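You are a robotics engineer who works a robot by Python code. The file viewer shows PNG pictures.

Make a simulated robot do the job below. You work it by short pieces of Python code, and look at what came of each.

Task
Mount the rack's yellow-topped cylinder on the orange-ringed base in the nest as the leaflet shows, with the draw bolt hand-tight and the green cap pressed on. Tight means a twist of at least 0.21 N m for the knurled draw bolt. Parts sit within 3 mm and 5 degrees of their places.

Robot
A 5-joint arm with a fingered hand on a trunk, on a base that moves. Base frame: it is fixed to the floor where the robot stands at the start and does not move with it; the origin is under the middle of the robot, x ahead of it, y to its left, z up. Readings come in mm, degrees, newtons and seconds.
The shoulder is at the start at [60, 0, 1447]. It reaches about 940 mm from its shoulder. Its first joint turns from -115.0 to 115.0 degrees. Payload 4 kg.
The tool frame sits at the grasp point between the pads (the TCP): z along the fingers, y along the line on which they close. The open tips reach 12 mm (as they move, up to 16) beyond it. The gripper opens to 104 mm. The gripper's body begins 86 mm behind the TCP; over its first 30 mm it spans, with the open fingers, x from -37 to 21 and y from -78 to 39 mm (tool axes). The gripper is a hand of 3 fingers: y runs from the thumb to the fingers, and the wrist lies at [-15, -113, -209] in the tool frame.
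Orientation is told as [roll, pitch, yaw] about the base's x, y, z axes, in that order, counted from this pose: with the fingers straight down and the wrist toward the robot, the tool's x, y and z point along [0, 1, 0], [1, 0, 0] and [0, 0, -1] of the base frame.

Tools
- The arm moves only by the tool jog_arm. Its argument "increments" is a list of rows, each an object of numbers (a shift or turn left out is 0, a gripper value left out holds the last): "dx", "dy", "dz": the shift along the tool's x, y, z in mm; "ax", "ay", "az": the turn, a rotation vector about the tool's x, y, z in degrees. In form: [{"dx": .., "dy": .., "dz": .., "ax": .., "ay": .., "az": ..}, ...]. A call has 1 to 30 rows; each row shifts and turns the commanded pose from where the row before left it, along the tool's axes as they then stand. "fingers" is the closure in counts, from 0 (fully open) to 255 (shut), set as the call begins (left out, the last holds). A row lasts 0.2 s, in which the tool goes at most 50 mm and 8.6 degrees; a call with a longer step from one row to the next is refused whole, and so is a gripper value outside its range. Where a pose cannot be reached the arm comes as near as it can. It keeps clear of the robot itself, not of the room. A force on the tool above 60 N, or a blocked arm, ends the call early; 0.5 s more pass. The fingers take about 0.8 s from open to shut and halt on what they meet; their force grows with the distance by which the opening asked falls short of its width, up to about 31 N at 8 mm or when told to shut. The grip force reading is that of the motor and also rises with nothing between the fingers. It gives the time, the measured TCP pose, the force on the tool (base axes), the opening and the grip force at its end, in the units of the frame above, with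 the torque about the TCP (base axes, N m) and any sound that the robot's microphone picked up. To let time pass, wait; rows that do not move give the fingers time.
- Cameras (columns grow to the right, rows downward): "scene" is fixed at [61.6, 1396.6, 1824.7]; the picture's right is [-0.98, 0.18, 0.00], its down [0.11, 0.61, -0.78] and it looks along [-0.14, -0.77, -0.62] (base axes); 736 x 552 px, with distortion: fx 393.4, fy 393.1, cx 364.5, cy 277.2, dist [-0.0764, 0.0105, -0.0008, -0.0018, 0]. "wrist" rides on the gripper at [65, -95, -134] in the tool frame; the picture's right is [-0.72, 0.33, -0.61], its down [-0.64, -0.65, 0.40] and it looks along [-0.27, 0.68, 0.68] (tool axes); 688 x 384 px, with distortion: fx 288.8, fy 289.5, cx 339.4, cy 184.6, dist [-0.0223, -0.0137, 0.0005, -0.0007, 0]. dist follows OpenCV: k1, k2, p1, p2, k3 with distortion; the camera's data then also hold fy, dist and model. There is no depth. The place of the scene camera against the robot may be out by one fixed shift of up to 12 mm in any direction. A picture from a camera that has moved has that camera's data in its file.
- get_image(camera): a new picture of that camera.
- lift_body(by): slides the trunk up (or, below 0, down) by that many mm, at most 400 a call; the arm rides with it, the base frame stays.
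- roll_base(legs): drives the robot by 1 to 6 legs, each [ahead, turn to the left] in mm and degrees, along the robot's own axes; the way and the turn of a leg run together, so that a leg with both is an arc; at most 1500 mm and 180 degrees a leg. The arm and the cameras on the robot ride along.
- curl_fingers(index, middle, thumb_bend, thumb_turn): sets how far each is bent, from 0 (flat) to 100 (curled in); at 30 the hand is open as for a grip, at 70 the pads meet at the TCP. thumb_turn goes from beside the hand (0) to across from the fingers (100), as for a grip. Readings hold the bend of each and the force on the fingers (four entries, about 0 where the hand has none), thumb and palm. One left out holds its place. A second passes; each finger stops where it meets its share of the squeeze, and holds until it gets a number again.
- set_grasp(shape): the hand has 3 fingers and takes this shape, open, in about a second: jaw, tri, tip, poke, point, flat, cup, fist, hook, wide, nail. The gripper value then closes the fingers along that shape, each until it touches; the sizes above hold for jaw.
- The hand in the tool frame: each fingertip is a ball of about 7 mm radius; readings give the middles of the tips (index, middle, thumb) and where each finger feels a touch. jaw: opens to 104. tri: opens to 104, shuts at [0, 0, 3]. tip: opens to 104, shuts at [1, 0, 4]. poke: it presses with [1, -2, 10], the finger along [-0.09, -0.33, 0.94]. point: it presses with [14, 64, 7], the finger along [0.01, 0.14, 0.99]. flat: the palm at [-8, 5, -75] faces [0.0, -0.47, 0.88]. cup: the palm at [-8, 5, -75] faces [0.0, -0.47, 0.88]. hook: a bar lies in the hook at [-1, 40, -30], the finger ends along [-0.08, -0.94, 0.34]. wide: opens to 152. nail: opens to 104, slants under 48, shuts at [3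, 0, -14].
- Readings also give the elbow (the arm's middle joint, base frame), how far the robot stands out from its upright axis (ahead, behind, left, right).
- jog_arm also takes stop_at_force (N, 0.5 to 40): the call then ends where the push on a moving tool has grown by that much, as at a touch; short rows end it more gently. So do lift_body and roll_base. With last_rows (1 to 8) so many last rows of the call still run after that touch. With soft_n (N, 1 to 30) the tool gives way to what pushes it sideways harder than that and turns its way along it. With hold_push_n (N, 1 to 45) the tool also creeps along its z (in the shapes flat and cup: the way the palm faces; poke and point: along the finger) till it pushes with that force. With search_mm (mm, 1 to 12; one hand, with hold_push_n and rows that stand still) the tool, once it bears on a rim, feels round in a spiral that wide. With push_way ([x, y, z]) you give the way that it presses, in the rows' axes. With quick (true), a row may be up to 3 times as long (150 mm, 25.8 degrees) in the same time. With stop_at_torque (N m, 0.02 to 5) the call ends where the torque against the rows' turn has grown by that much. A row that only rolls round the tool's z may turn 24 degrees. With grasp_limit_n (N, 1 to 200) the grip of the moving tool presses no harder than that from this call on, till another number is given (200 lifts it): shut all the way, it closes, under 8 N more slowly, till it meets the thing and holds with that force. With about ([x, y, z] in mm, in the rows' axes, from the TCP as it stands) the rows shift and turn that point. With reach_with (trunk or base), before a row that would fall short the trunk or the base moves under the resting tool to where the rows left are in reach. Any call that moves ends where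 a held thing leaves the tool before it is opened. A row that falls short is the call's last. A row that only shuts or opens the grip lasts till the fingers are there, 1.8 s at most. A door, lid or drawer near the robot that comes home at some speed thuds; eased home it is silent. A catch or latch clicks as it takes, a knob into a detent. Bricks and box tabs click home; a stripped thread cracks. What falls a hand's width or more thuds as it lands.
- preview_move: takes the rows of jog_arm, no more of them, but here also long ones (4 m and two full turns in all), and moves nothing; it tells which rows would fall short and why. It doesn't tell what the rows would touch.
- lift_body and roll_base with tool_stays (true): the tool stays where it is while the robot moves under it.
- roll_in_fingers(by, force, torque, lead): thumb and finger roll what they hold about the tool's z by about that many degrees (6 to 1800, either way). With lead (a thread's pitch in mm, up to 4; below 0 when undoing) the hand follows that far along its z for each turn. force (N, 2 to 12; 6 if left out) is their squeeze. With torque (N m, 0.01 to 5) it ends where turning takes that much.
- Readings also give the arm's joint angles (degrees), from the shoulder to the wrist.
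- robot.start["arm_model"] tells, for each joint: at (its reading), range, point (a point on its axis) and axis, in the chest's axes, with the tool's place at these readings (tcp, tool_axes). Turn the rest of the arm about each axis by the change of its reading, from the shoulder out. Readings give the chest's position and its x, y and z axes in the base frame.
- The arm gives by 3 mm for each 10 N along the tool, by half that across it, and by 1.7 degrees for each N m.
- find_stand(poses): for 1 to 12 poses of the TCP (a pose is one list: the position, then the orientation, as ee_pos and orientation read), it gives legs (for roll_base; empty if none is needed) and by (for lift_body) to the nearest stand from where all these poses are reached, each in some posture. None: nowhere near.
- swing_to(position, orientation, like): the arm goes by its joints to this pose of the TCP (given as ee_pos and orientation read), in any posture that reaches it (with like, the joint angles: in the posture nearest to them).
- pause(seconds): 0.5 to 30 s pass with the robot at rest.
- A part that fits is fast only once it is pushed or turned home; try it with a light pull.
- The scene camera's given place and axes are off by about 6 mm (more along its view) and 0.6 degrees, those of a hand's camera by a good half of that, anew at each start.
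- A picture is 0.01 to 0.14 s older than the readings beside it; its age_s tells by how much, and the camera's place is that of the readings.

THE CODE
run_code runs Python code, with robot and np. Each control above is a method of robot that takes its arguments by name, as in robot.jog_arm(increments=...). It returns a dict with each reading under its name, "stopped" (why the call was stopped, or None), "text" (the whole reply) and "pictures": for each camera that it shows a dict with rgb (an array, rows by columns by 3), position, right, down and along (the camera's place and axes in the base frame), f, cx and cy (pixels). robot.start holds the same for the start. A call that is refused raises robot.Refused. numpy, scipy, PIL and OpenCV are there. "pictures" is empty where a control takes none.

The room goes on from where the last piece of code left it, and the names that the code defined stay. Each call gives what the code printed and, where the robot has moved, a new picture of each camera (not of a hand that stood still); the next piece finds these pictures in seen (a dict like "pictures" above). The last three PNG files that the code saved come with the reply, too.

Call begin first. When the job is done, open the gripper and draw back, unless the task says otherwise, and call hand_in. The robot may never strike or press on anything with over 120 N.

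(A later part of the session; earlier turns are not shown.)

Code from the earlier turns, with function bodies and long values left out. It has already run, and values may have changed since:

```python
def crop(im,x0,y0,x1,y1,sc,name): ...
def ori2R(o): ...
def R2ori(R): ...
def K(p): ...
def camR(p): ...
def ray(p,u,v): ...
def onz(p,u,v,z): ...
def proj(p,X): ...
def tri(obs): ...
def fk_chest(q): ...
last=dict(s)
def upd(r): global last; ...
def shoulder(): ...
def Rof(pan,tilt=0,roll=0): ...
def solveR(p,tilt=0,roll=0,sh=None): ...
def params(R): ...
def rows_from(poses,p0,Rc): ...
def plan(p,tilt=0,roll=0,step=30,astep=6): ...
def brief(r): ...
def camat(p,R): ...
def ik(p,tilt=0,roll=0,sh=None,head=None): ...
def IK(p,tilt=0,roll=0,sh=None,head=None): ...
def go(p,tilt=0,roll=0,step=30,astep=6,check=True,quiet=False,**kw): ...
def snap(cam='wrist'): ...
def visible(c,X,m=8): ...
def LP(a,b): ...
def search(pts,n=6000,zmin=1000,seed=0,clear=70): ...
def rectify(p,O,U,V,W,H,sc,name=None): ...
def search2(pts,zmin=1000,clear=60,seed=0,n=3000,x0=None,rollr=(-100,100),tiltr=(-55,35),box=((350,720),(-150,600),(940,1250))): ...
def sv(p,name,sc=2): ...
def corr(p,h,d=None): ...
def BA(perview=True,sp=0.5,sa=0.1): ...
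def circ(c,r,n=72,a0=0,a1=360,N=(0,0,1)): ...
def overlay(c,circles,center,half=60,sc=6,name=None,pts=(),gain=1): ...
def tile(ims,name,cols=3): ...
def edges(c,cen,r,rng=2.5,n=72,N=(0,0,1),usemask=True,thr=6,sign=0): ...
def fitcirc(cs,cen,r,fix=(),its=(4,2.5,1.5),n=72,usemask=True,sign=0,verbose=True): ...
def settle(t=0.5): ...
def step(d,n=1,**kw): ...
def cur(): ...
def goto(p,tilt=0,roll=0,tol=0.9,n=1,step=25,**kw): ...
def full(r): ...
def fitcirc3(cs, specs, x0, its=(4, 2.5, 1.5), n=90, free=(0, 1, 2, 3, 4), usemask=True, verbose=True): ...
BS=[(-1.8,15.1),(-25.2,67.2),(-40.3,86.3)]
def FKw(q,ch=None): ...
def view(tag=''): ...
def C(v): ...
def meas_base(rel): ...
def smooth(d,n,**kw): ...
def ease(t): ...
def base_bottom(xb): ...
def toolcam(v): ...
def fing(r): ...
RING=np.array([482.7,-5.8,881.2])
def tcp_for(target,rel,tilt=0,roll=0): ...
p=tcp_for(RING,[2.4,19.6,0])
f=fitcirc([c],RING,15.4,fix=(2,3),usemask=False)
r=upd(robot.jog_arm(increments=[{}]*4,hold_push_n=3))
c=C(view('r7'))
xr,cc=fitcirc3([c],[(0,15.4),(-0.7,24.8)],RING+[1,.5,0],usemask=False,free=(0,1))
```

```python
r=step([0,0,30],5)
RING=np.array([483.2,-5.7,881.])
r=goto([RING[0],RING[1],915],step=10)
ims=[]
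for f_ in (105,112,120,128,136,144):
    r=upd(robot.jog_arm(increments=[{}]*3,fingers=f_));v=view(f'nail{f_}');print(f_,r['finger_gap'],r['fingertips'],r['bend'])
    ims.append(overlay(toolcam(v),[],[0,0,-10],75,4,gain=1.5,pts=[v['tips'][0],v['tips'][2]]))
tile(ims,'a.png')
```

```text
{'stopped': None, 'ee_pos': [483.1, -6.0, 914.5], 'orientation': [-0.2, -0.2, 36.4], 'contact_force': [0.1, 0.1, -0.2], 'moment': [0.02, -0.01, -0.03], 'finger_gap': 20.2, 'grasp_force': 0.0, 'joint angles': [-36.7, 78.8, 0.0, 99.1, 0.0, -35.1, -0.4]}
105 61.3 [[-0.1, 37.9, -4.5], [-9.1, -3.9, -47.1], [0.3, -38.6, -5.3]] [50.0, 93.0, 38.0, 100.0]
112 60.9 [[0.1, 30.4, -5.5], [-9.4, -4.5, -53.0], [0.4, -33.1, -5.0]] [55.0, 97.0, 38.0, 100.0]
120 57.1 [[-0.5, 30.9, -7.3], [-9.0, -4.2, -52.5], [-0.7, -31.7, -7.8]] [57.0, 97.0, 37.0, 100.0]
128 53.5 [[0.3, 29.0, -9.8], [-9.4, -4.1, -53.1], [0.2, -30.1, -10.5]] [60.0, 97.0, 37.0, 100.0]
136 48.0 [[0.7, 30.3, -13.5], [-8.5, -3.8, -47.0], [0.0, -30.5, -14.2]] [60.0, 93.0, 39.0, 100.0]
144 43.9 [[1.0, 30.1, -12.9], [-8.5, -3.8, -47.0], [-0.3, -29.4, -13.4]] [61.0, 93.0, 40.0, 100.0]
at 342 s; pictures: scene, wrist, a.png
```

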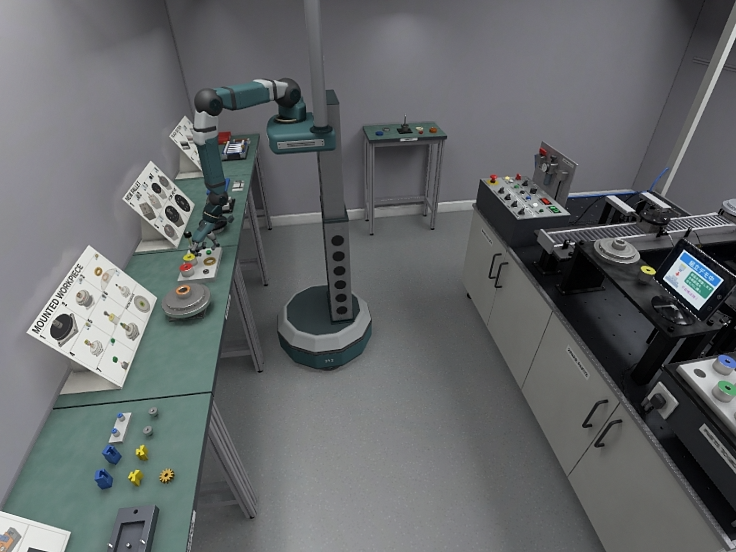

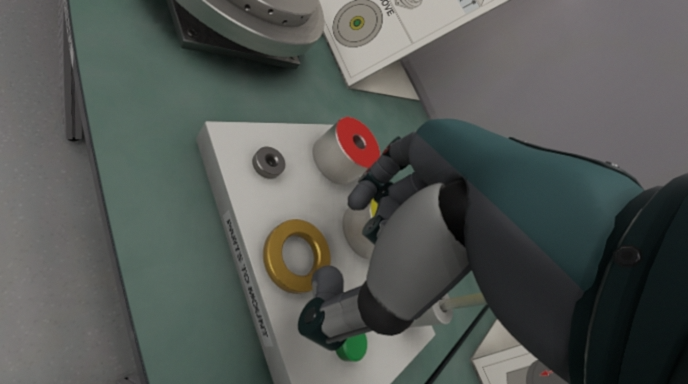

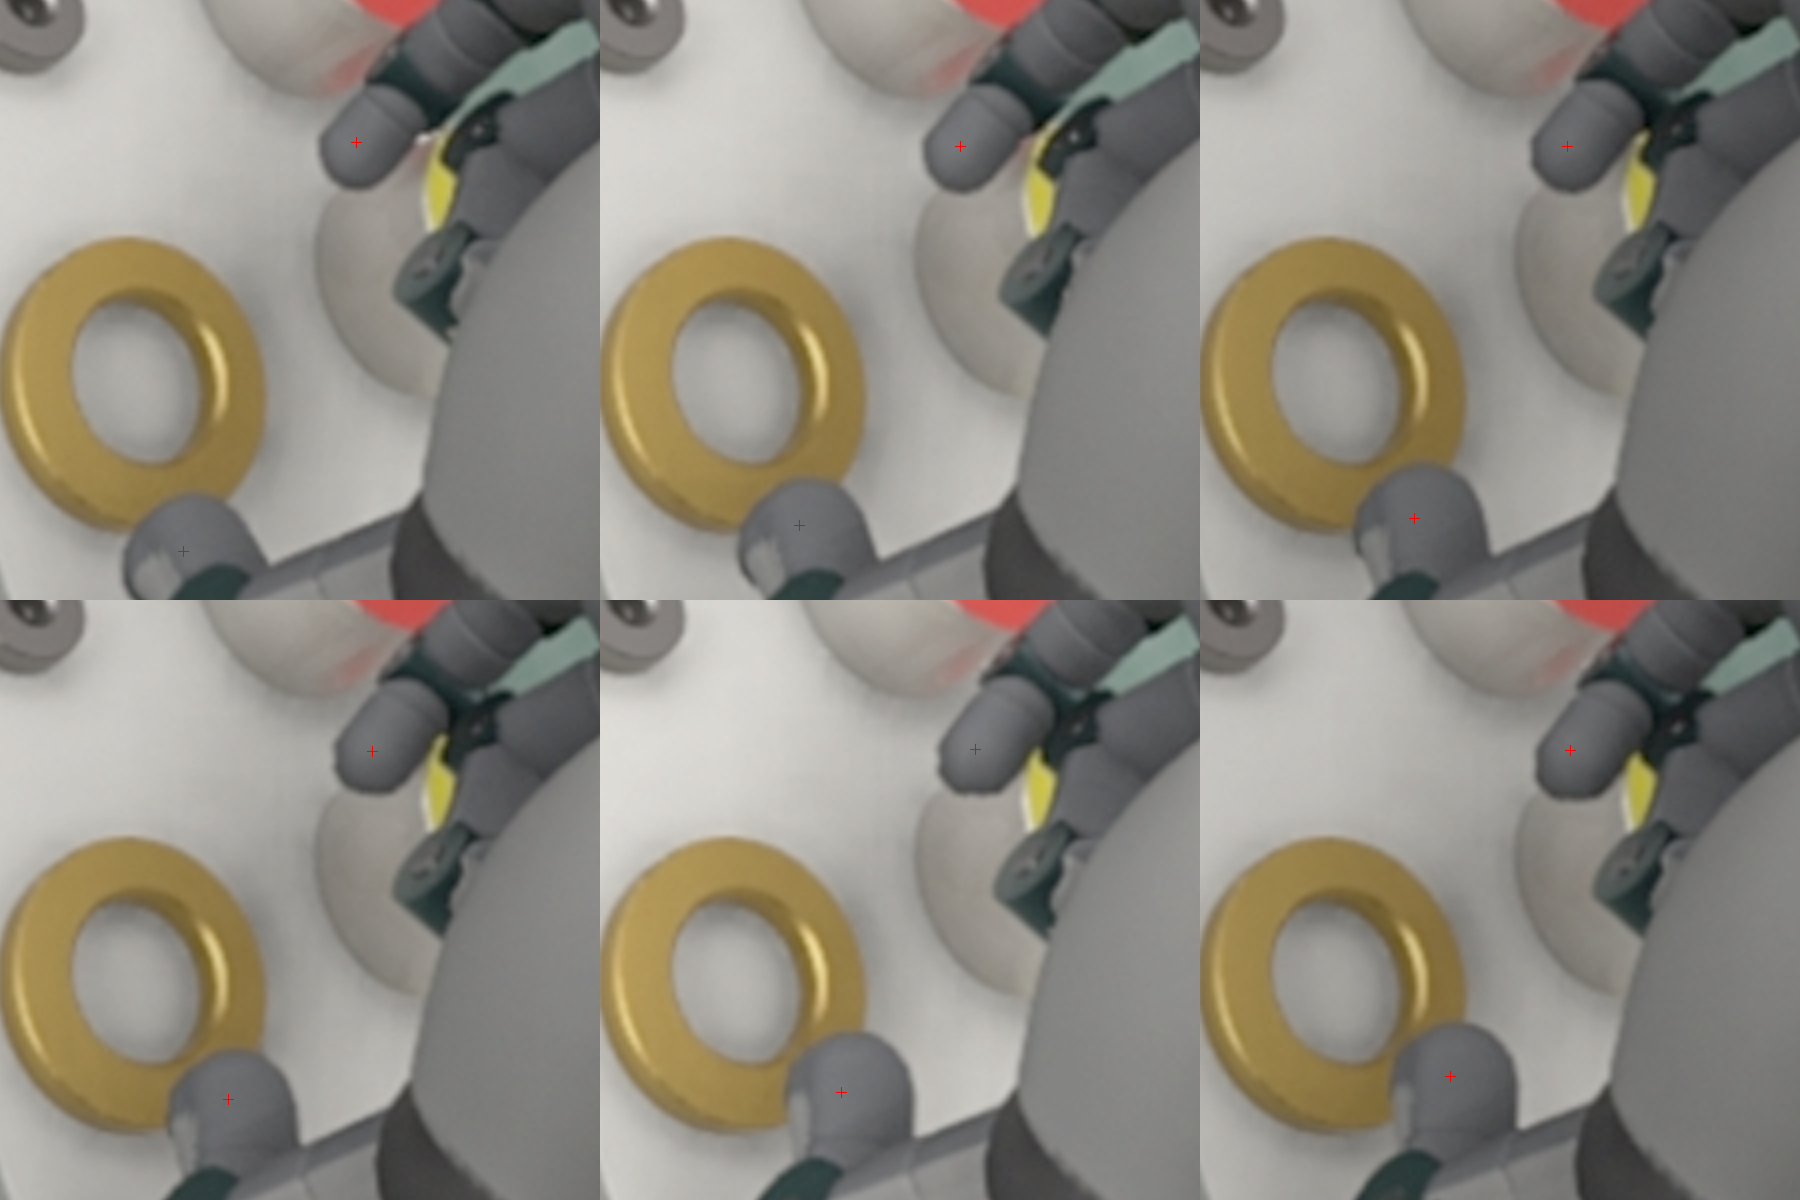

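```python
r=upd(robot.jog_arm(increments=[{}]*3,fingers=128));fing(r)
p=tcp_for(RING,[0.5,-0.3,0])
r=goto([p[0],p[1],884],step=8,stop_at_force=4);fing(r)
c=C(view('r8'));xr,cc=fitcirc3([c],[(0,15.4),(-0.7,24.8)],RING,usemask=False,free=(0,1));rel=c['R'].T@(xr[:3]-c['p']);print(c['p'],rel)
d=c['R']@np.array([rel[0]-0.5,rel[1]+0.3,0]);print(d)
if np.linalg.norm(d)>0.8: step([d[0],d[1],0]);settle()
r=step([0,0,-16],14,stop_at_force=2.5);print(r['stopped']);r=settle();fing(r)
r=upd(robot.jog_arm(increments=[{}]*6,hold_push_n=5));fing(r)
```

```text
{'stopped': None, 'ee_pos': [483.2, -5.9, 914.4], 'mean force': [-0.19, -0.16, 0.05], 'finger_gap': 50.9, 'grasp_force': 0.0, 'finger forces': [0.1, 0.1, 0.1, 0.0, 0.0, 0.0], 'fingertips': [[0.3, 32.2, -10.8], [-8.5, -3.8, -47.0], [-0.5, -33.4, -11.6]], 'touch': None}
{'stopped': None, 'ee_pos': [483.5, -7.2, 881.8], 'orientation': [-0.1, 0.1, 36.1], 'contact_force': [0.1, 0.4, 0.3], 'moment': [-0.01, -0.01, -0.03], 'finger_gap': 50.9, 'grasp_force': 0.1, 'joint angles': [-36.6, 84.1, 0.0, 94.1, 0.0, -35.1, -0.1]}
{'stopped': None, 'ee_pos': [483.5, -7.2, 881.8], 'mean force': [-0.19, -0.49, 0.1], 'finger_gap': 50.9, 'grasp_force': 0.1, 'finger forces': [0.0, 0.0, 0.0, 0.1, 0.1, 0.1], 'fingertips': [[0.3, 32.2, -10.8], [-8.5, -3.8, -47.0], [-0.5, -33.4, -11.6]], 'touch': None}
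[484.65  -5.56 881.     0.     0.  ] n [85, 76] mad 0.3
[483.20498753  -7.24979804 882.3978154 ] [0.51610986 2.16417481 1.39314167]
[ 1.98153339  1.46489717 -0.00432891]
stopped in row 14: the force on the tool changed by as much as was asked; the commanded pose now lies on the row's line, as far along as the tool got
{'stopped': None, 'ee_pos': [484.9, -5.3, 870.8], 'mean force': [-0.28, -0.14, 2.04], 'finger_gap': 51.3, 'grasp_force': 0.1, 'finger forces': [1.5, 0.0, 0.0, 0.1, 0.0, 0.0], 'fingertips': [[0.3, 32.2, -10.8], [-8.5, -3.8, -47.0], [-0.5, -33.4, -11.6]], 'touch': [[4.0, 29.9, -2.6], None, None]}
{'stopped': None, 'ee_pos': [485.2, -4.9, 871.1], 'mean force': [0.25, -0.64, 4.48], 'finger_gap': 52.4, 'grasp_force': 0.1, 'finger forces': [5.6, 0.0, 0.0, 0.0, 1.4, 0.1], 'fingertips': [[0.3, 32.2, -10.8], [-8.5, -3.8, -47.0], [-0.5, -33.4, -11.6]], 'touch': [[4.5, 30.5, -2.9], None, [-3.4, -30.0, -2.4]]}
at 353 s; pictures: scene, wrist
```

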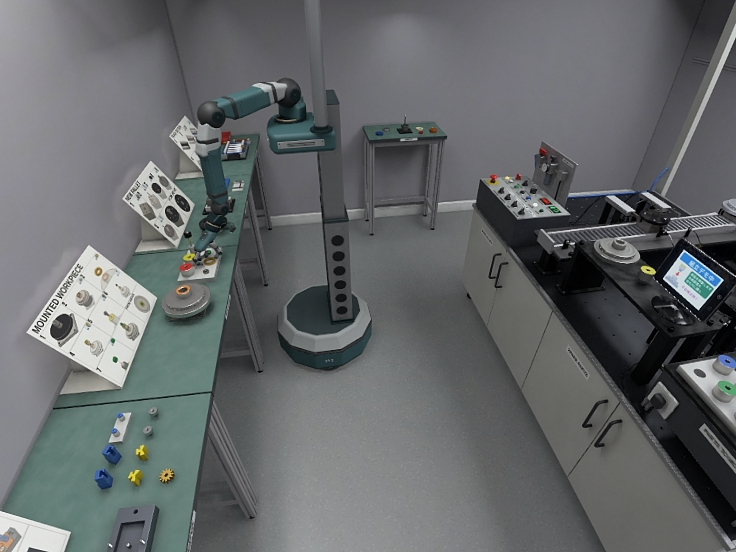

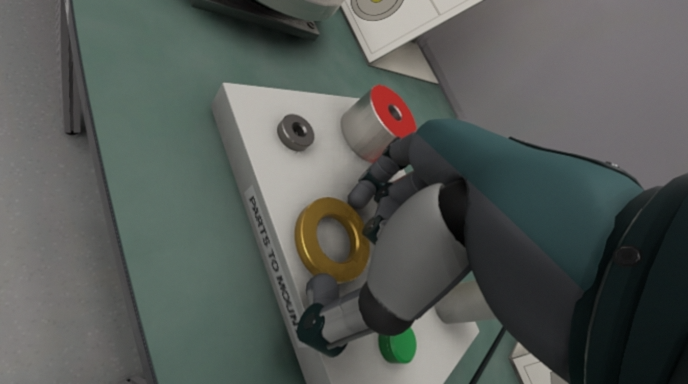

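```python
for f_ in (138,148):
    r=upd(robot.jog_arm(increments=[{}]*8,fingers=f_,grasp_limit_n=6,hold_push_n=4));fing(r)
    if r['grasp_force']>2: break
```

```text
{'stopped': None, 'ee_pos': [484.3, -6.0, 870.3], 'mean force': [-0.16, -0.56, 3.18], 'finger_gap': 50.5, 'grasp_force': 5.6, 'finger forces': [3.9, 0.0, 0.0, 0.0, 4.0, 0.1], 'fingertips': [[1.2, 30.7, -11.6], [-9.1, -3.5, -58.2], [0.5, -30.3, -12.9]], 'touch': [[1.6, 25.4, -9.3], None, [-0.6, -25.5, -9.4]]}
at 355 s; pictures: scene, wrist
```

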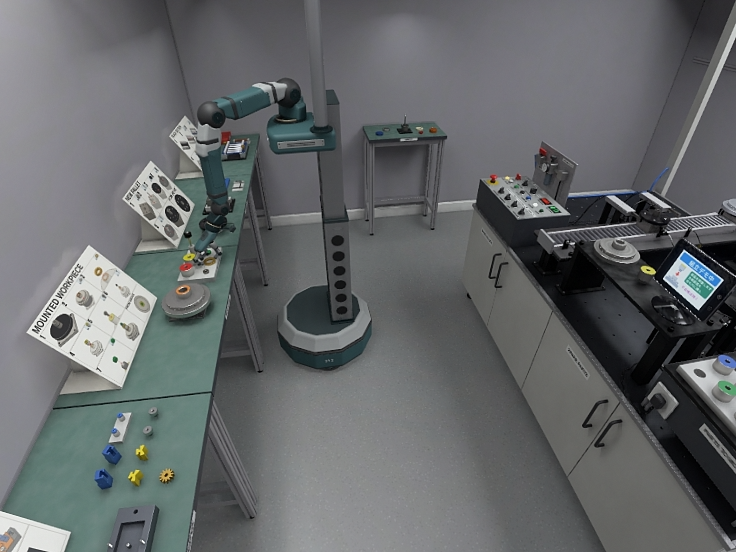

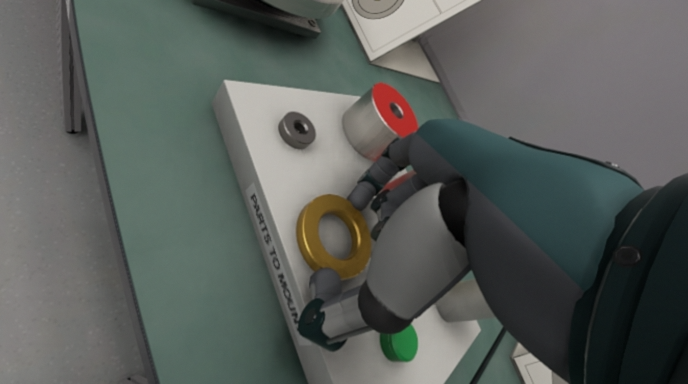

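```python
r=upd(robot.jog_arm(increments=[{}]*8,fingers=255,grasp_limit_n=6,hold_push_n=6));fing(r)
for i in range(4):
    r=step([0,0,2.5],2);r=settle();fing(r)
c=C(view('r9'));xr,cc=fitcirc3([c],[(0,15.4),(-0.7,24.8)],c['p']+c['R']@np.array([0,0,-9.5]),usemask=False,free=(0,1,2,3,4),its=(6,4,2.5,1.5));print(c['p'],c['R'].T@(xr[:3]-c['p']))
overlay(c,cc,xr[:3],70,7,'a.png',gain=1.3);
```

```text
{'stopped': None, 'ee_pos': [484.4, -5.9, 870.0], 'mean force': [0.05, -0.81, 5.87], 'finger_gap': 50.1, 'grasp_force': 5.9, 'finger forces': [5.1, 0.1, 0.0, 0.0, 5.9, 0.0], 'fingertips': [[1.2, 30.7, -11.6], [-9.1, -3.5, -58.2], [0.5, -30.3, -12.9]], 'touch': [[2.1, 24.7, -8.2], None, [-2.3, -24.8, -7.8]]}
{'stopped': None, 'ee_pos': [484.2, -5.8, 870.4], 'mean force': [0.05, -0.94, 1.39], 'finger_gap': 50.6, 'grasp_force': 5.7, 'finger forces': [3.0, 0.0, 0.0, 0.0, 3.2, 0.1], 'fingertips': [[1.2, 30.7, -11.6], [-9.1, -3.5, -58.2], [0.5, -30.3, -12.9]], 'touch': [[1.2, 25.4, -9.5], None, [-0.4, -24.8, -10.3]]}
{'stopped': None, 'ee_pos': [486.0, -5.6, 872.3], 'mean force': [-0.34, -0.35, 1.62], 'finger_gap': 42.4, 'grasp_force': 6.1, 'finger forces': [4.0, 0.0, 0.0, 0.0, 4.1, 0.0], 'fingertips': [[1.1, 29.1, -13.9], [-8.4, -3.2, -57.0], [0.3, -30.5, -13.2]], 'touch': [[0.5, 23.9, -8.9], None, [-1.0, -23.7, -7.8]]}
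{'stopped': None, 'ee_pos': [485.5, -5.5, 873.1], 'mean force': [-0.21, 0.02, -0.73], 'finger_gap': 42.2, 'grasp_force': 6.2, 'finger forces': [5.1, 0.0, 0.0, 0.0, 5.1, 0.0], 'fingertips': [[1.0, 27.5, -13.7], [-9.1, -3.6, -58.5], [1.4, -30.3, -13.9]], 'touch': [[-0.5, 24.0, -7.9], None, [-1.1, -25.3, -6.7]]}
{'stopped': None, 'ee_pos': [485.2, -5.6, 875.6], 'mean force': [0.15, 0.0, -0.92], 'finger_gap': 42.2, 'grasp_force': 5.8, 'finger forces': [4.9, 0.1, 0.0, 0.0, 4.9, 0.1], 'fingertips': [[1.0, 27.5, -13.7], [-9.1, -3.6, -58.5], [1.4, -30.3, -13.9]], 'touch': [[0.2, 24.1, -7.8], None, [-0.3, -25.9, -6.5]]}
[483.13  -4.07 884.86  -5.77  -3.88] n [80, 76] mad 0.24
[485.04205807  -6.4741872  876.29645883] [ 3.05348078 -0.12739801 -8.57254474]
at 363 s; pictures: scene, wrist, a.png
```

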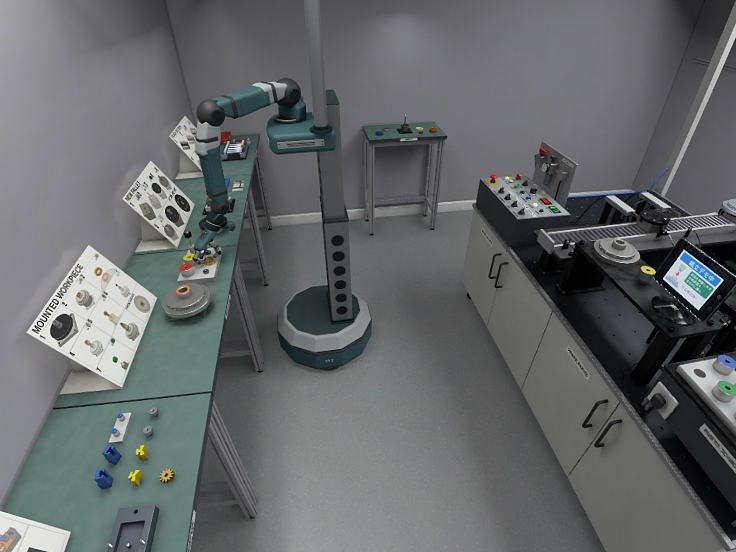

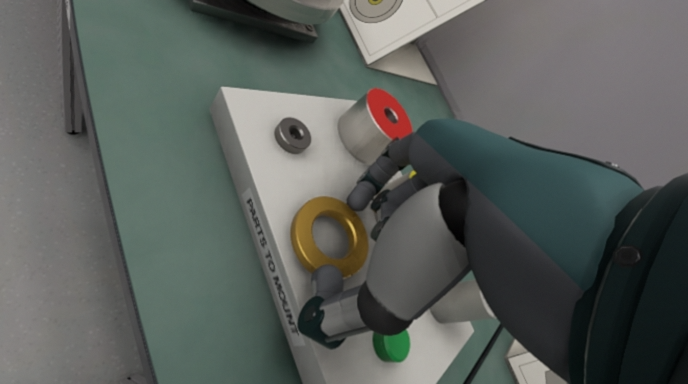

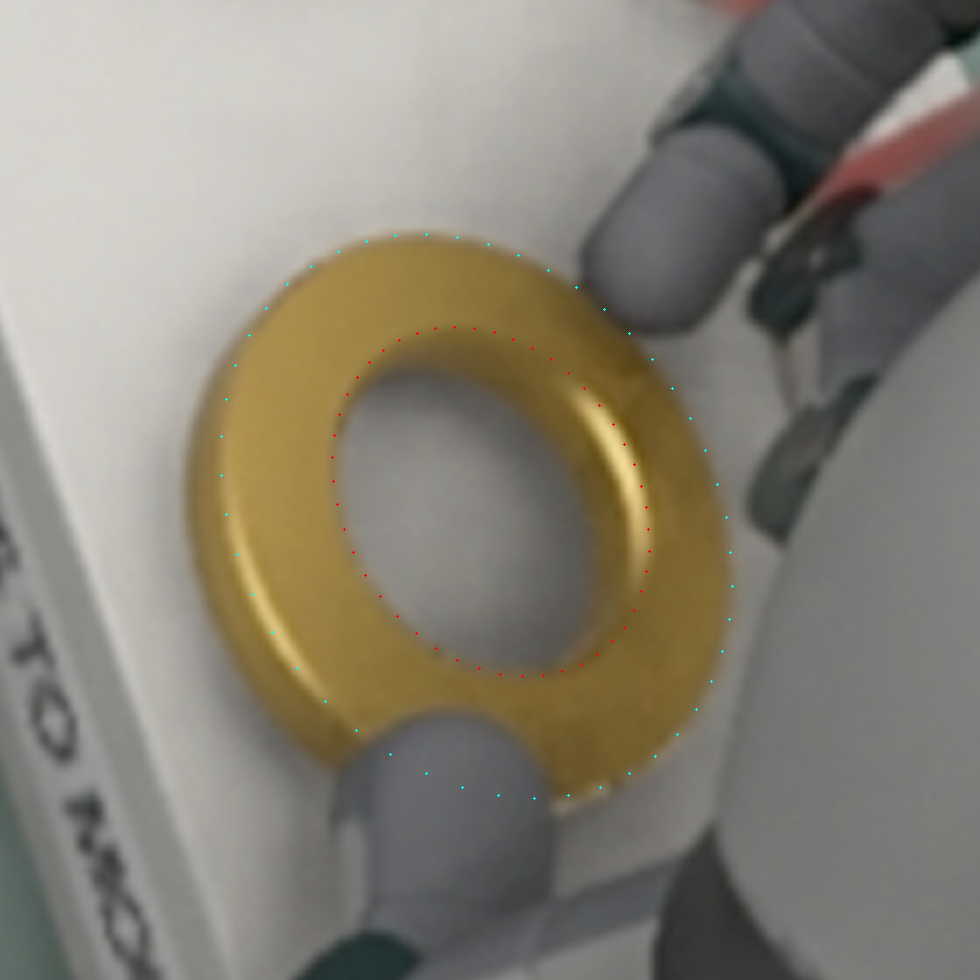

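```python
RSP=[(0,15.4),(-0.7,24.8)]
def meas_ring(rel,free=(0,1,2,3,4),name=None,tilt=(0,0)):
    c=C(view('r'));xr,cc=fitcirc3([c],RSP,[*(c['p']+c['R']@np.array(rel)),*tilt],usemask=False,free=free,its=(6,4,2.5,1.5),verbose=False);rel=c['R'].T@(xr[:3]-c['p'])
    print('ring',np.round(xr,2),'tcp',np.round(c['p'],2),'rel',np.round(rel,2))
    if name: overlay(c,cc,xr[:3],70,7,name,gain=1.3)
    return rel,xr,c
r=step([0,0,-7],7,stop_at_force=2.5);r=settle();fing(r)
rel,xr,c=meas_ring([3,0,-8.5])
r=upd(robot.jog_arm(increments=[{}]*4,fingers=134));fing(r)
rel,xr,c=meas_ring(rel,name='a.png')
```

```text
{'stopped': None, 'ee_pos': [485.3, -4.9, 871.8], 'mean force': [0.74, -0.19, 0.54], 'finger_gap': 42.2, 'grasp_force': 5.9, 'finger forces': [6.0, 0.0, 0.0, 0.1, 5.5, 0.0], 'fingertips': [[1.0, 27.5, -13.7], [-9.1, -3.6, -58.5], [1.4, -30.3, -13.9]], 'touch': [[-0.4, 24.4, -7.8], None, [-0.3, -24.9, -7.4]]}
ring [483.05  -3.57 882.65  -0.12  -0.68] tcp [485.31  -5.61 873.33] rel [ 2.96 -0.61 -9.33]
{'stopped': None, 'ee_pos': [485.2, -4.9, 871.5], 'mean force': [0.2, -0.02, 0.54], 'finger_gap': 49.3, 'grasp_force': 0.0, 'finger forces': [0.0, 0.0, 0.0, 0.0, 0.0, 0.1], 'fingertips': [[0.0, 31.8, -12.8], [-8.3, -4.4, -47.8], [0.2, -31.8, -14.0]], 'touch': None}
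ring [482.47  -3.92 882.62   0.66  -0.43] tcp [484.91  -5.86 872.77] rel [ 2.98 -0.81 -9.85]
at 368 s; pictures: scene, wrist, a.png
```

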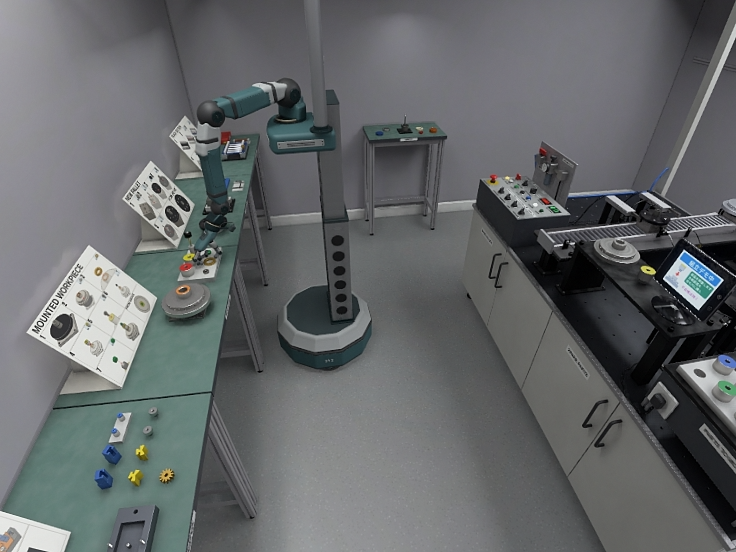

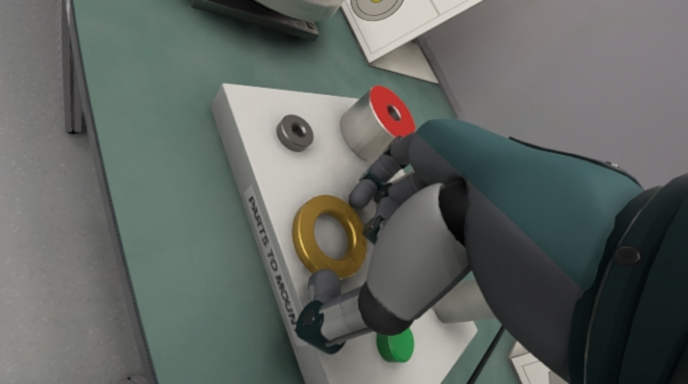

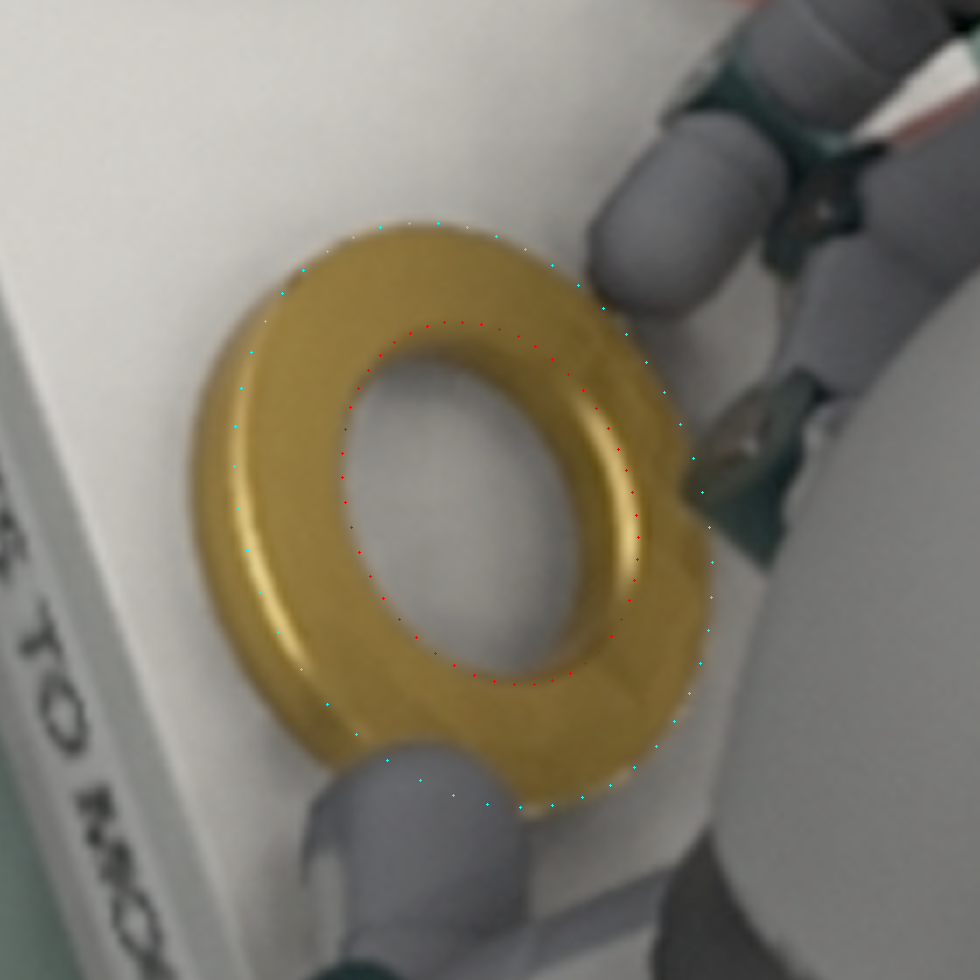

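```python
def tstep(d,n=1,**kw):
    return step(cur()[1]@np.array(d,float),n,**kw)
tstep([2.6,-0.3,0],2);rel,xr,c=meas_ring([0.4,-0.5,-9.8]);fing(last)
if abs(rel[0]-0.4)>0.6:
    tstep([rel[0]-0.4,0,0],2);rel,xr,c=meas_ring([0.4,-0.5,-9.8])
r=upd(robot.jog_arm(increments=[{}]*8,fingers=255,grasp_limit_n=7,hold_push_n=3));fing(r)
rel,xr,c=meas_ring(rel)
for i in range(3):
    r=step([0,0,3],3);r=settle();fing(r)
rel,xr,c=meas_ring(rel,name='a.png')
```

```text
ring [482.48  -3.84 881.83   0.1   -0.83] tcp [482.17  -4.27 872.76] rel [ 0.19  0.49 -9.06]
{'stopped': None, 'ee_pos': [482.8, -3.6, 872.4], 'mean force': [0.26, -0.69, 0.0], 'finger_gap': 49.3, 'grasp_force': 0.0, 'finger forces': [0.0, 0.1, 0.0, 0.1, 0.0, 0.0], 'fingertips': [[0.0, 31.8, -12.8], [-8.3, -4.4, -47.8], [0.2, -31.8, -14.0]], 'touch': [[0.2, 23.9, -8.3], None, [0.3, -25.3, -8.2]]}
{'stopped': None, 'ee_pos': [482.8, -3.5, 872.4], 'mean force': [-0.18, -0.75, 3.0], 'finger_gap': 42.4, 'grasp_force': 6.4, 'finger forces': [7.5, 0.0, 0.0, 0.1, 8.2, 0.0], 'fingertips': [[1.3, 27.4, -13.7], [-8.9, -3.3, -58.8], [0.8, -30.1, -14.1]], 'touch': [[-2.0, 24.0, -8.3], None, [-1.8, -24.7, -6.3]]}
ring [481.7   -4.25 882.21   0.12  -0.69] tcp [482.3   -4.14 872.87] rel [ 0.28 -0.57 -9.34]
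{'stopped': None, 'ee_pos': [482.5, -3.8, 873.6], 'mean force': [0.14, 0.25, -0.83], 'finger_gap': 42.5, 'grasp_force': 7.4, 'finger forces': [6.3, 0.0, 0.1, 0.0, 6.2, 0.0], 'fingertips': [[1.3, 27.4, -13.7], [-8.9, -3.3, -58.8], [0.8, -30.1, -14.1]], 'touch': [[-1.1, 23.8, -7.8], None, [-2.2, -25.5, -6.7]]}
{'stopped': None, 'ee_pos': [482.3, -4.5, 876.0], 'mean force': [-0.44, 0.29, -0.8], 'finger_gap': 42.5, 'grasp_force': 7.1, 'finger forces': [6.0, 0.0, 0.1, 0.1, 6.0, 0.0], 'fingertips': [[1.3, 27.4, -13.7], [-8.9, -3.3, -58.8], [0.8, -30.1, -14.1]], 'touch': [[-1.9, 23.5, -8.6], None, [-2.3, -25.4, -5.5]]}
{'stopped': None, 'ee_pos': [484.8, -4.9, 879.9], 'mean force': [-0.36, 0.29, -0.9], 'finger_gap': 42.5, 'grasp_force': 6.8, 'finger forces': [6.1, 0.1, 0.0, 0.0, 6.0, 0.0], 'fingertips': [[1.3, 27.4, -13.7], [-8.9, -3.3, -58.8], [0.8, -30.1, -14.1]], 'touch': [[-1.5, 24.2, -7.7], None, [-1.7, -25.0, -6.4]]}
ring [483.3   -4.71 888.26  -7.13  -6.34] tcp [483.69  -4.92 880.56] rel [ 0.41 -0.21 -7.7 ]
at 376 s; pictures: scene, wrist, a.png
```

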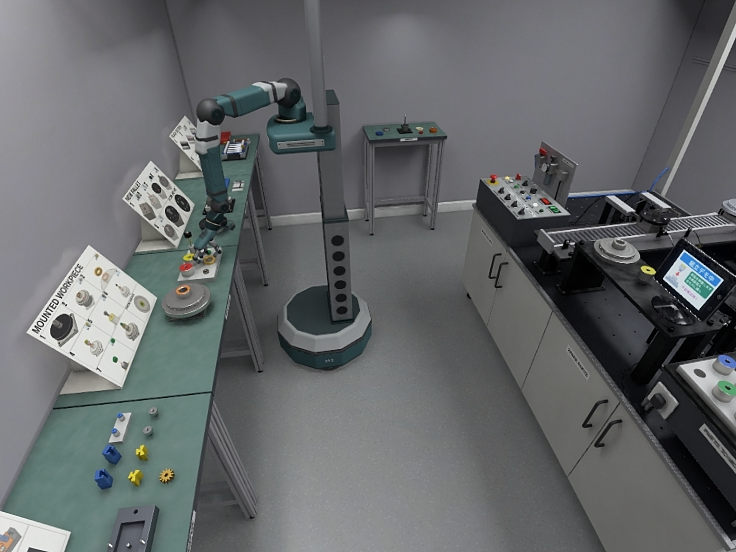

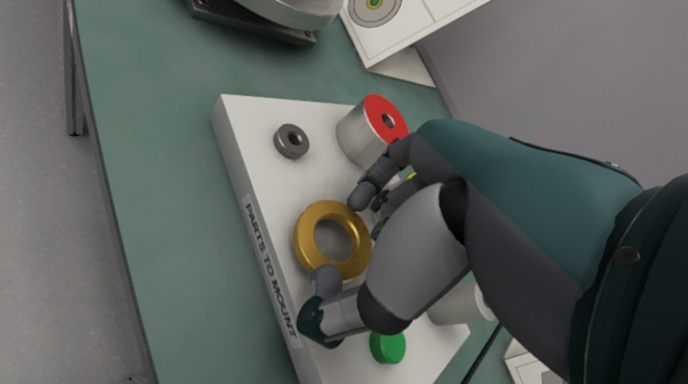

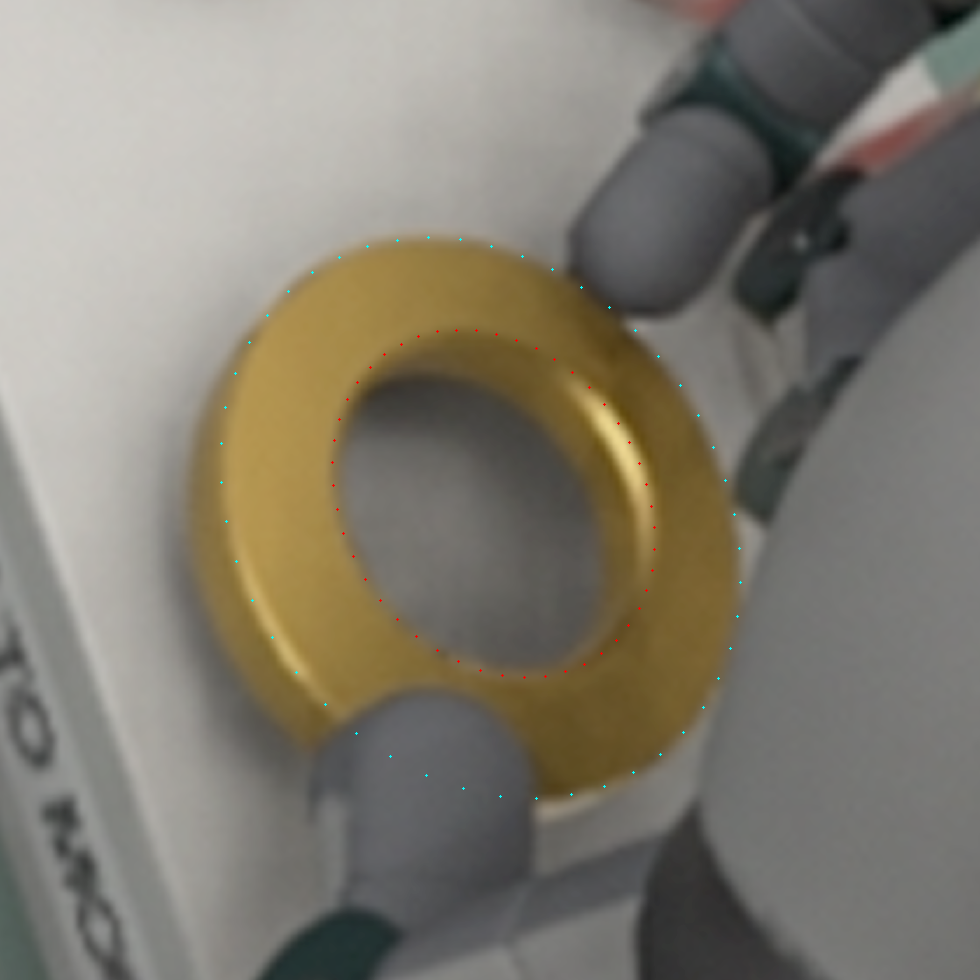

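```python
r=smooth([0,0,5],6);rel,xr,c=meas_ring(rel,tilt=xr[3:]);fing(last)
r=smooth([-6,8,0],4);r=smooth([6,-8,0],4);rel,xr,c=meas_ring(rel,tilt=xr[3:]);fing(last)
settle(3);rel,xr,c=meas_ring(rel,tilt=xr[3:],name='a.png');fing(last)
```

```text
ring [482.68  -4.16 893.69  -6.46  -6.18] tcp [483.46  -4.15 885.58] rel [ 0.45 -0.65 -8.11]
{'stopped': None, 'ee_pos': [483.7, -2.2, 885.3], 'mean force': [-0.15, -0.01, -0.96], 'finger_gap': 42.5, 'grasp_force': 7.1, 'finger forces': [6.0, 0.1, 0.0, 0.0, 5.9, 0.0], 'fingertips': [[1.3, 27.4, -13.7], [-8.9, -3.3, -58.8], [0.8, -30.1, -14.1]], 'touch': [[-2.5, 24.4, -8.1], None, [-2.9, -25.3, -6.0]]}
ring [481.34  -5.08 894.58  -6.84  -6.72] tcp [482.06  -5.12 886.64] rel [ 0.43 -0.55 -7.95]
{'stopped': None, 'ee_pos': [482.3, -4.8, 886.0], 'mean force': [-0.09, 0.04, -0.59], 'finger_gap': 42.5, 'grasp_force': 7.2, 'finger forces': [6.0, 0.0, 0.0, 0.1, 6.0, 0.0], 'fingertips': [[1.3, 27.4, -13.7], [-8.9, -3.3, -58.8], [0.8, -30.1, -14.1]], 'touch': [[-1.8, 24.3, -8.3], None, [-2.0, -24.7, -6.5]]}
ring [482.01  -3.76 894.23  -8.39  -5.76] tcp [482.06  -5.12 886.64] rel [ 1.1   0.77 -7.59]
{'stopped': None, 'ee_pos': [482.3, -4.8, 886.0], 'mean force': [-0.13, 0.17, -0.68], 'finger_gap': 42.4, 'grasp_force': 7.5, 'finger forces': [7.5, 0.0, 0.1, 0.1, 7.2, 0.0], 'fingertips': [[1.2, 28.7, -13.6], [-8.2, -3.4, -58.3], [1.6, -29.0, -15.4]], 'touch': [[-1.9, 24.9, -7.3], None, [-0.8, -23.7, -7.7]]}
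at 385 s; pictures: scene, wrist, a.png
```

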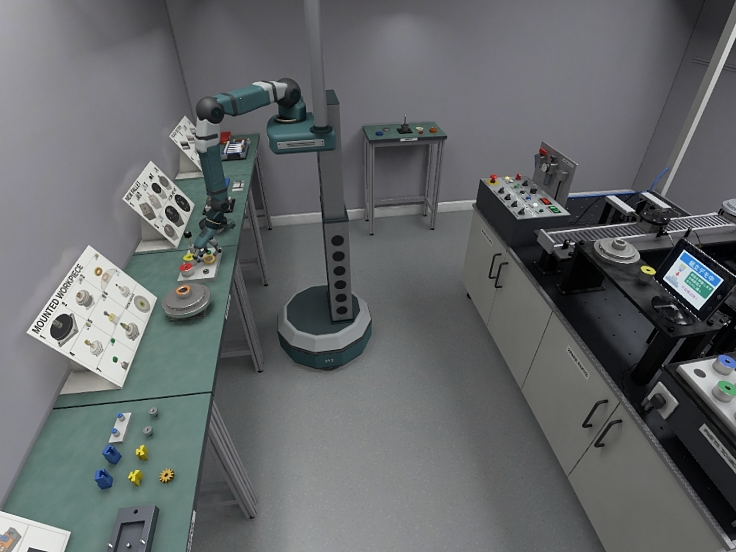

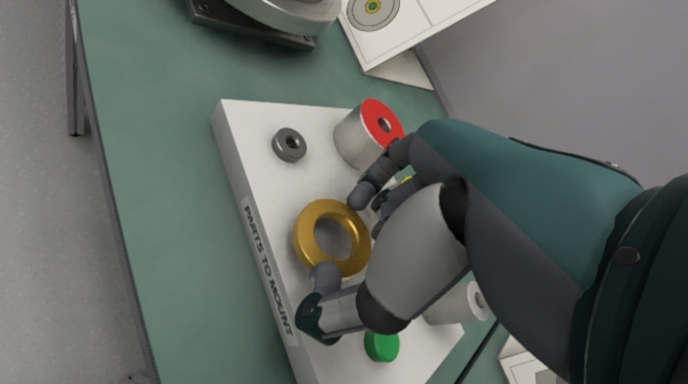

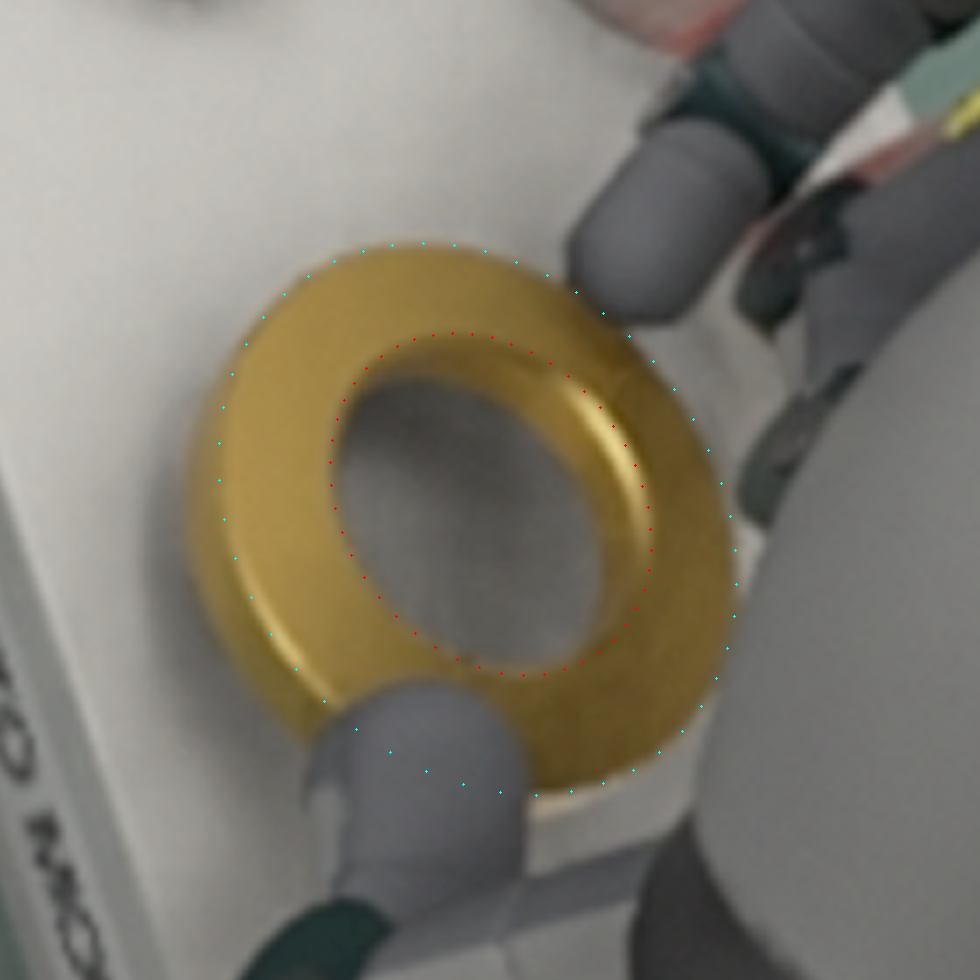

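```python
r=smooth([0,0,70],18);rel,xr,c=meas_ring(rel,tilt=xr[3:]);fing(last)
if last['grasp_force']>4 and last['finger_gap']>38:
    p=tcp_for([527.0,252.3,0],[rel[0],rel[1],0]);d=np.r_[p[:2]-cur()[0][:2],0];print(d,IK([p[0],p[1],935]))
    r=smooth(d,30);rel,xr,c=meas_ring(rel,tilt=xr[3:]);fing(last)
    xb,cc=fitcirc3([c],BS[1:],[527.5,252.5,942.2],free=(0,1));overlay(c,cc+[(xb[:3],24.5)],xb[:3],150,3,'a.png')
```

```text
ring [481.34  -3.31 963.25 -11.53  -7.49] tcp [482.64  -4.21 955.24] rel [ 1.47 -0.51 -8.01]
{'stopped': None, 'ee_pos': [483.1, -3.2, 954.4], 'mean force': [-0.19, 0.18, -0.77], 'finger_gap': 41.8, 'grasp_force': 6.4, 'finger forces': [7.4, 0.0, 0.1, 0.0, 7.5, 0.0], 'fingertips': [[1.3, 27.9, -13.4], [-8.2, -3.4, -58.3], [2.3, -29.9, -13.5]], 'touch': [[-1.8, 24.9, -6.8], None, [-1.5, -25.2, -5.7]]}
[ 45.91644394 255.96260111   0.        ] [-51.44111483  96.46525807  39.23024745   7.30449448   0.        ]
ring [532.28 252.94 958.5  -13.06 -20.21] tcp [530.09 251.32 956.44] rel [-0.65  2.65 -2.06]
{'stopped': None, 'ee_pos': [530.4, 252.2, 956.8], 'mean force': [-0.13, -0.01, -0.77], 'finger_gap': 41.8, 'grasp_force': 7.1, 'finger forces': [7.4, 0.0, 0.1, 0.0, 7.4, 0.1], 'fingertips': [[1.2, 27.5, -14.5], [-8.2, -3.4, -58.3], [2.3, -29.9, -13.5]], 'touch': [[-1.8, 24.1, -7.4], None, [-1.9, -25.2, -6.4]]}
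[528.26 253.43 942.2    0.     0.  ] n [44, 54] mad 0.28
at 396 s; pictures: scene, wrist, a.png
```

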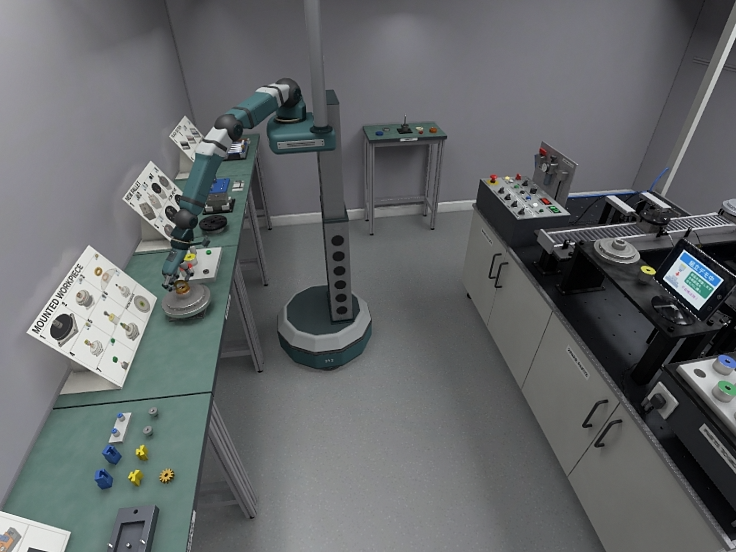

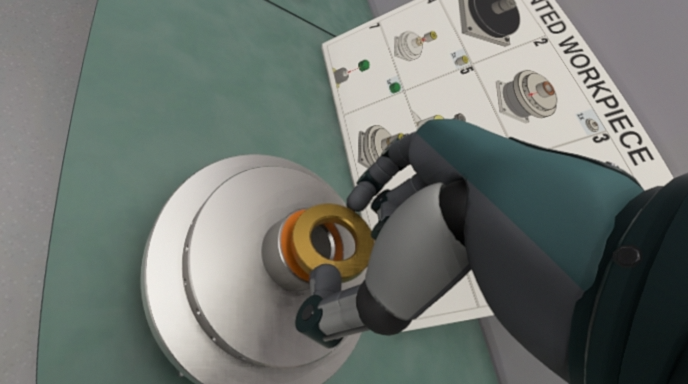

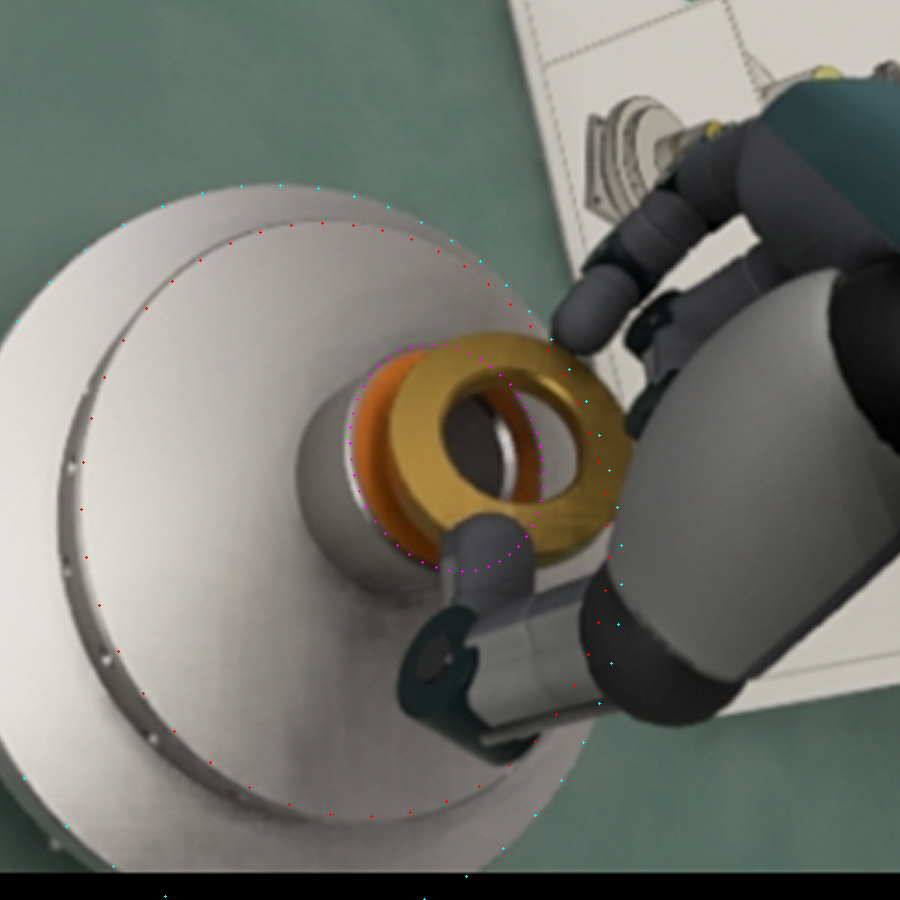

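```python
def meas_boss(c,z=942.2):
    xb,cc=fitcirc3([c],BS[1:],[528,253,z],free=(0,1),verbose=False);return xb[:3]
r=smooth([-1,1.8,-3],5)
rel,xr,c=meas_ring([1,0,-7.5],tilt=(-13,-17));print('boss',meas_boss(c));fing(last)
for i in range(3):
    r=smooth([0,0,-3],5);rel,xr,c=meas_ring([1,0,-7.5],tilt=xr[3:]*0.7,name='a.png');print('boss',meas_boss(c),last['mean force'],last['touch'])
```

```text
ring [531.29 254.6  955.28 -12.23 -19.43] tcp [528.67 253.34 952.51] rel [-1.21  2.64 -2.78]
boss [527.94195532 253.26802561 942.2       ]
{'stopped': None, 'ee_pos': [528.7, 253.5, 952.1], 'mean force': [-0.49, 0.03, -0.68], 'finger_gap': 42.5, 'grasp_force': 7.2, 'finger forces': [8.0, 0.0, 0.1, 0.1, 8.1, 0.0], 'fingertips': [[1.4, 28.2, -14.8], [-8.2, -3.4, -58.3], [0.2, -28.9, -13.8]], 'touch': [[-2.1, 24.4, -7.7], None, [-2.8, -23.9, -6.9]]}
ring [528.65 254.08 956.08  -9.26 -12.94] tcp [529.01 253.92 949.63] rel [ 0.42 -0.12 -6.45]
boss [528.24574473 253.21859968 942.2       ] [-0.1, 0.21, -0.46] [[-1.7, 23.2, -7.0], None, [-1.8, -24.6, -6.7]]
ring [527.6  253.1  953.61  -4.52  -7.6 ] tcp [528.43 253.23 946.3 ] rel [ 0.6  -0.64 -7.31]
boss [527.5671809  252.63188036 942.2       ] [-0.16, -0.02, -0.38] [[-1.7, 24.4, -7.1], None, [-1.5, -24.9, -6.2]]
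ring [527.1  253.15 951.57  -1.35  -2.03] tcp [528.86 253.35 942.92] rel [ 1.27 -1.29 -8.64]
boss [528.16498012 252.86644005 942.2       ] [0.61, 0.1, -0.47] [[-0.9, 24.6, -7.0], None, [-0.6, -25.0, -5.9]]
at 403 s; pictures: scene, wrist, a.png
```

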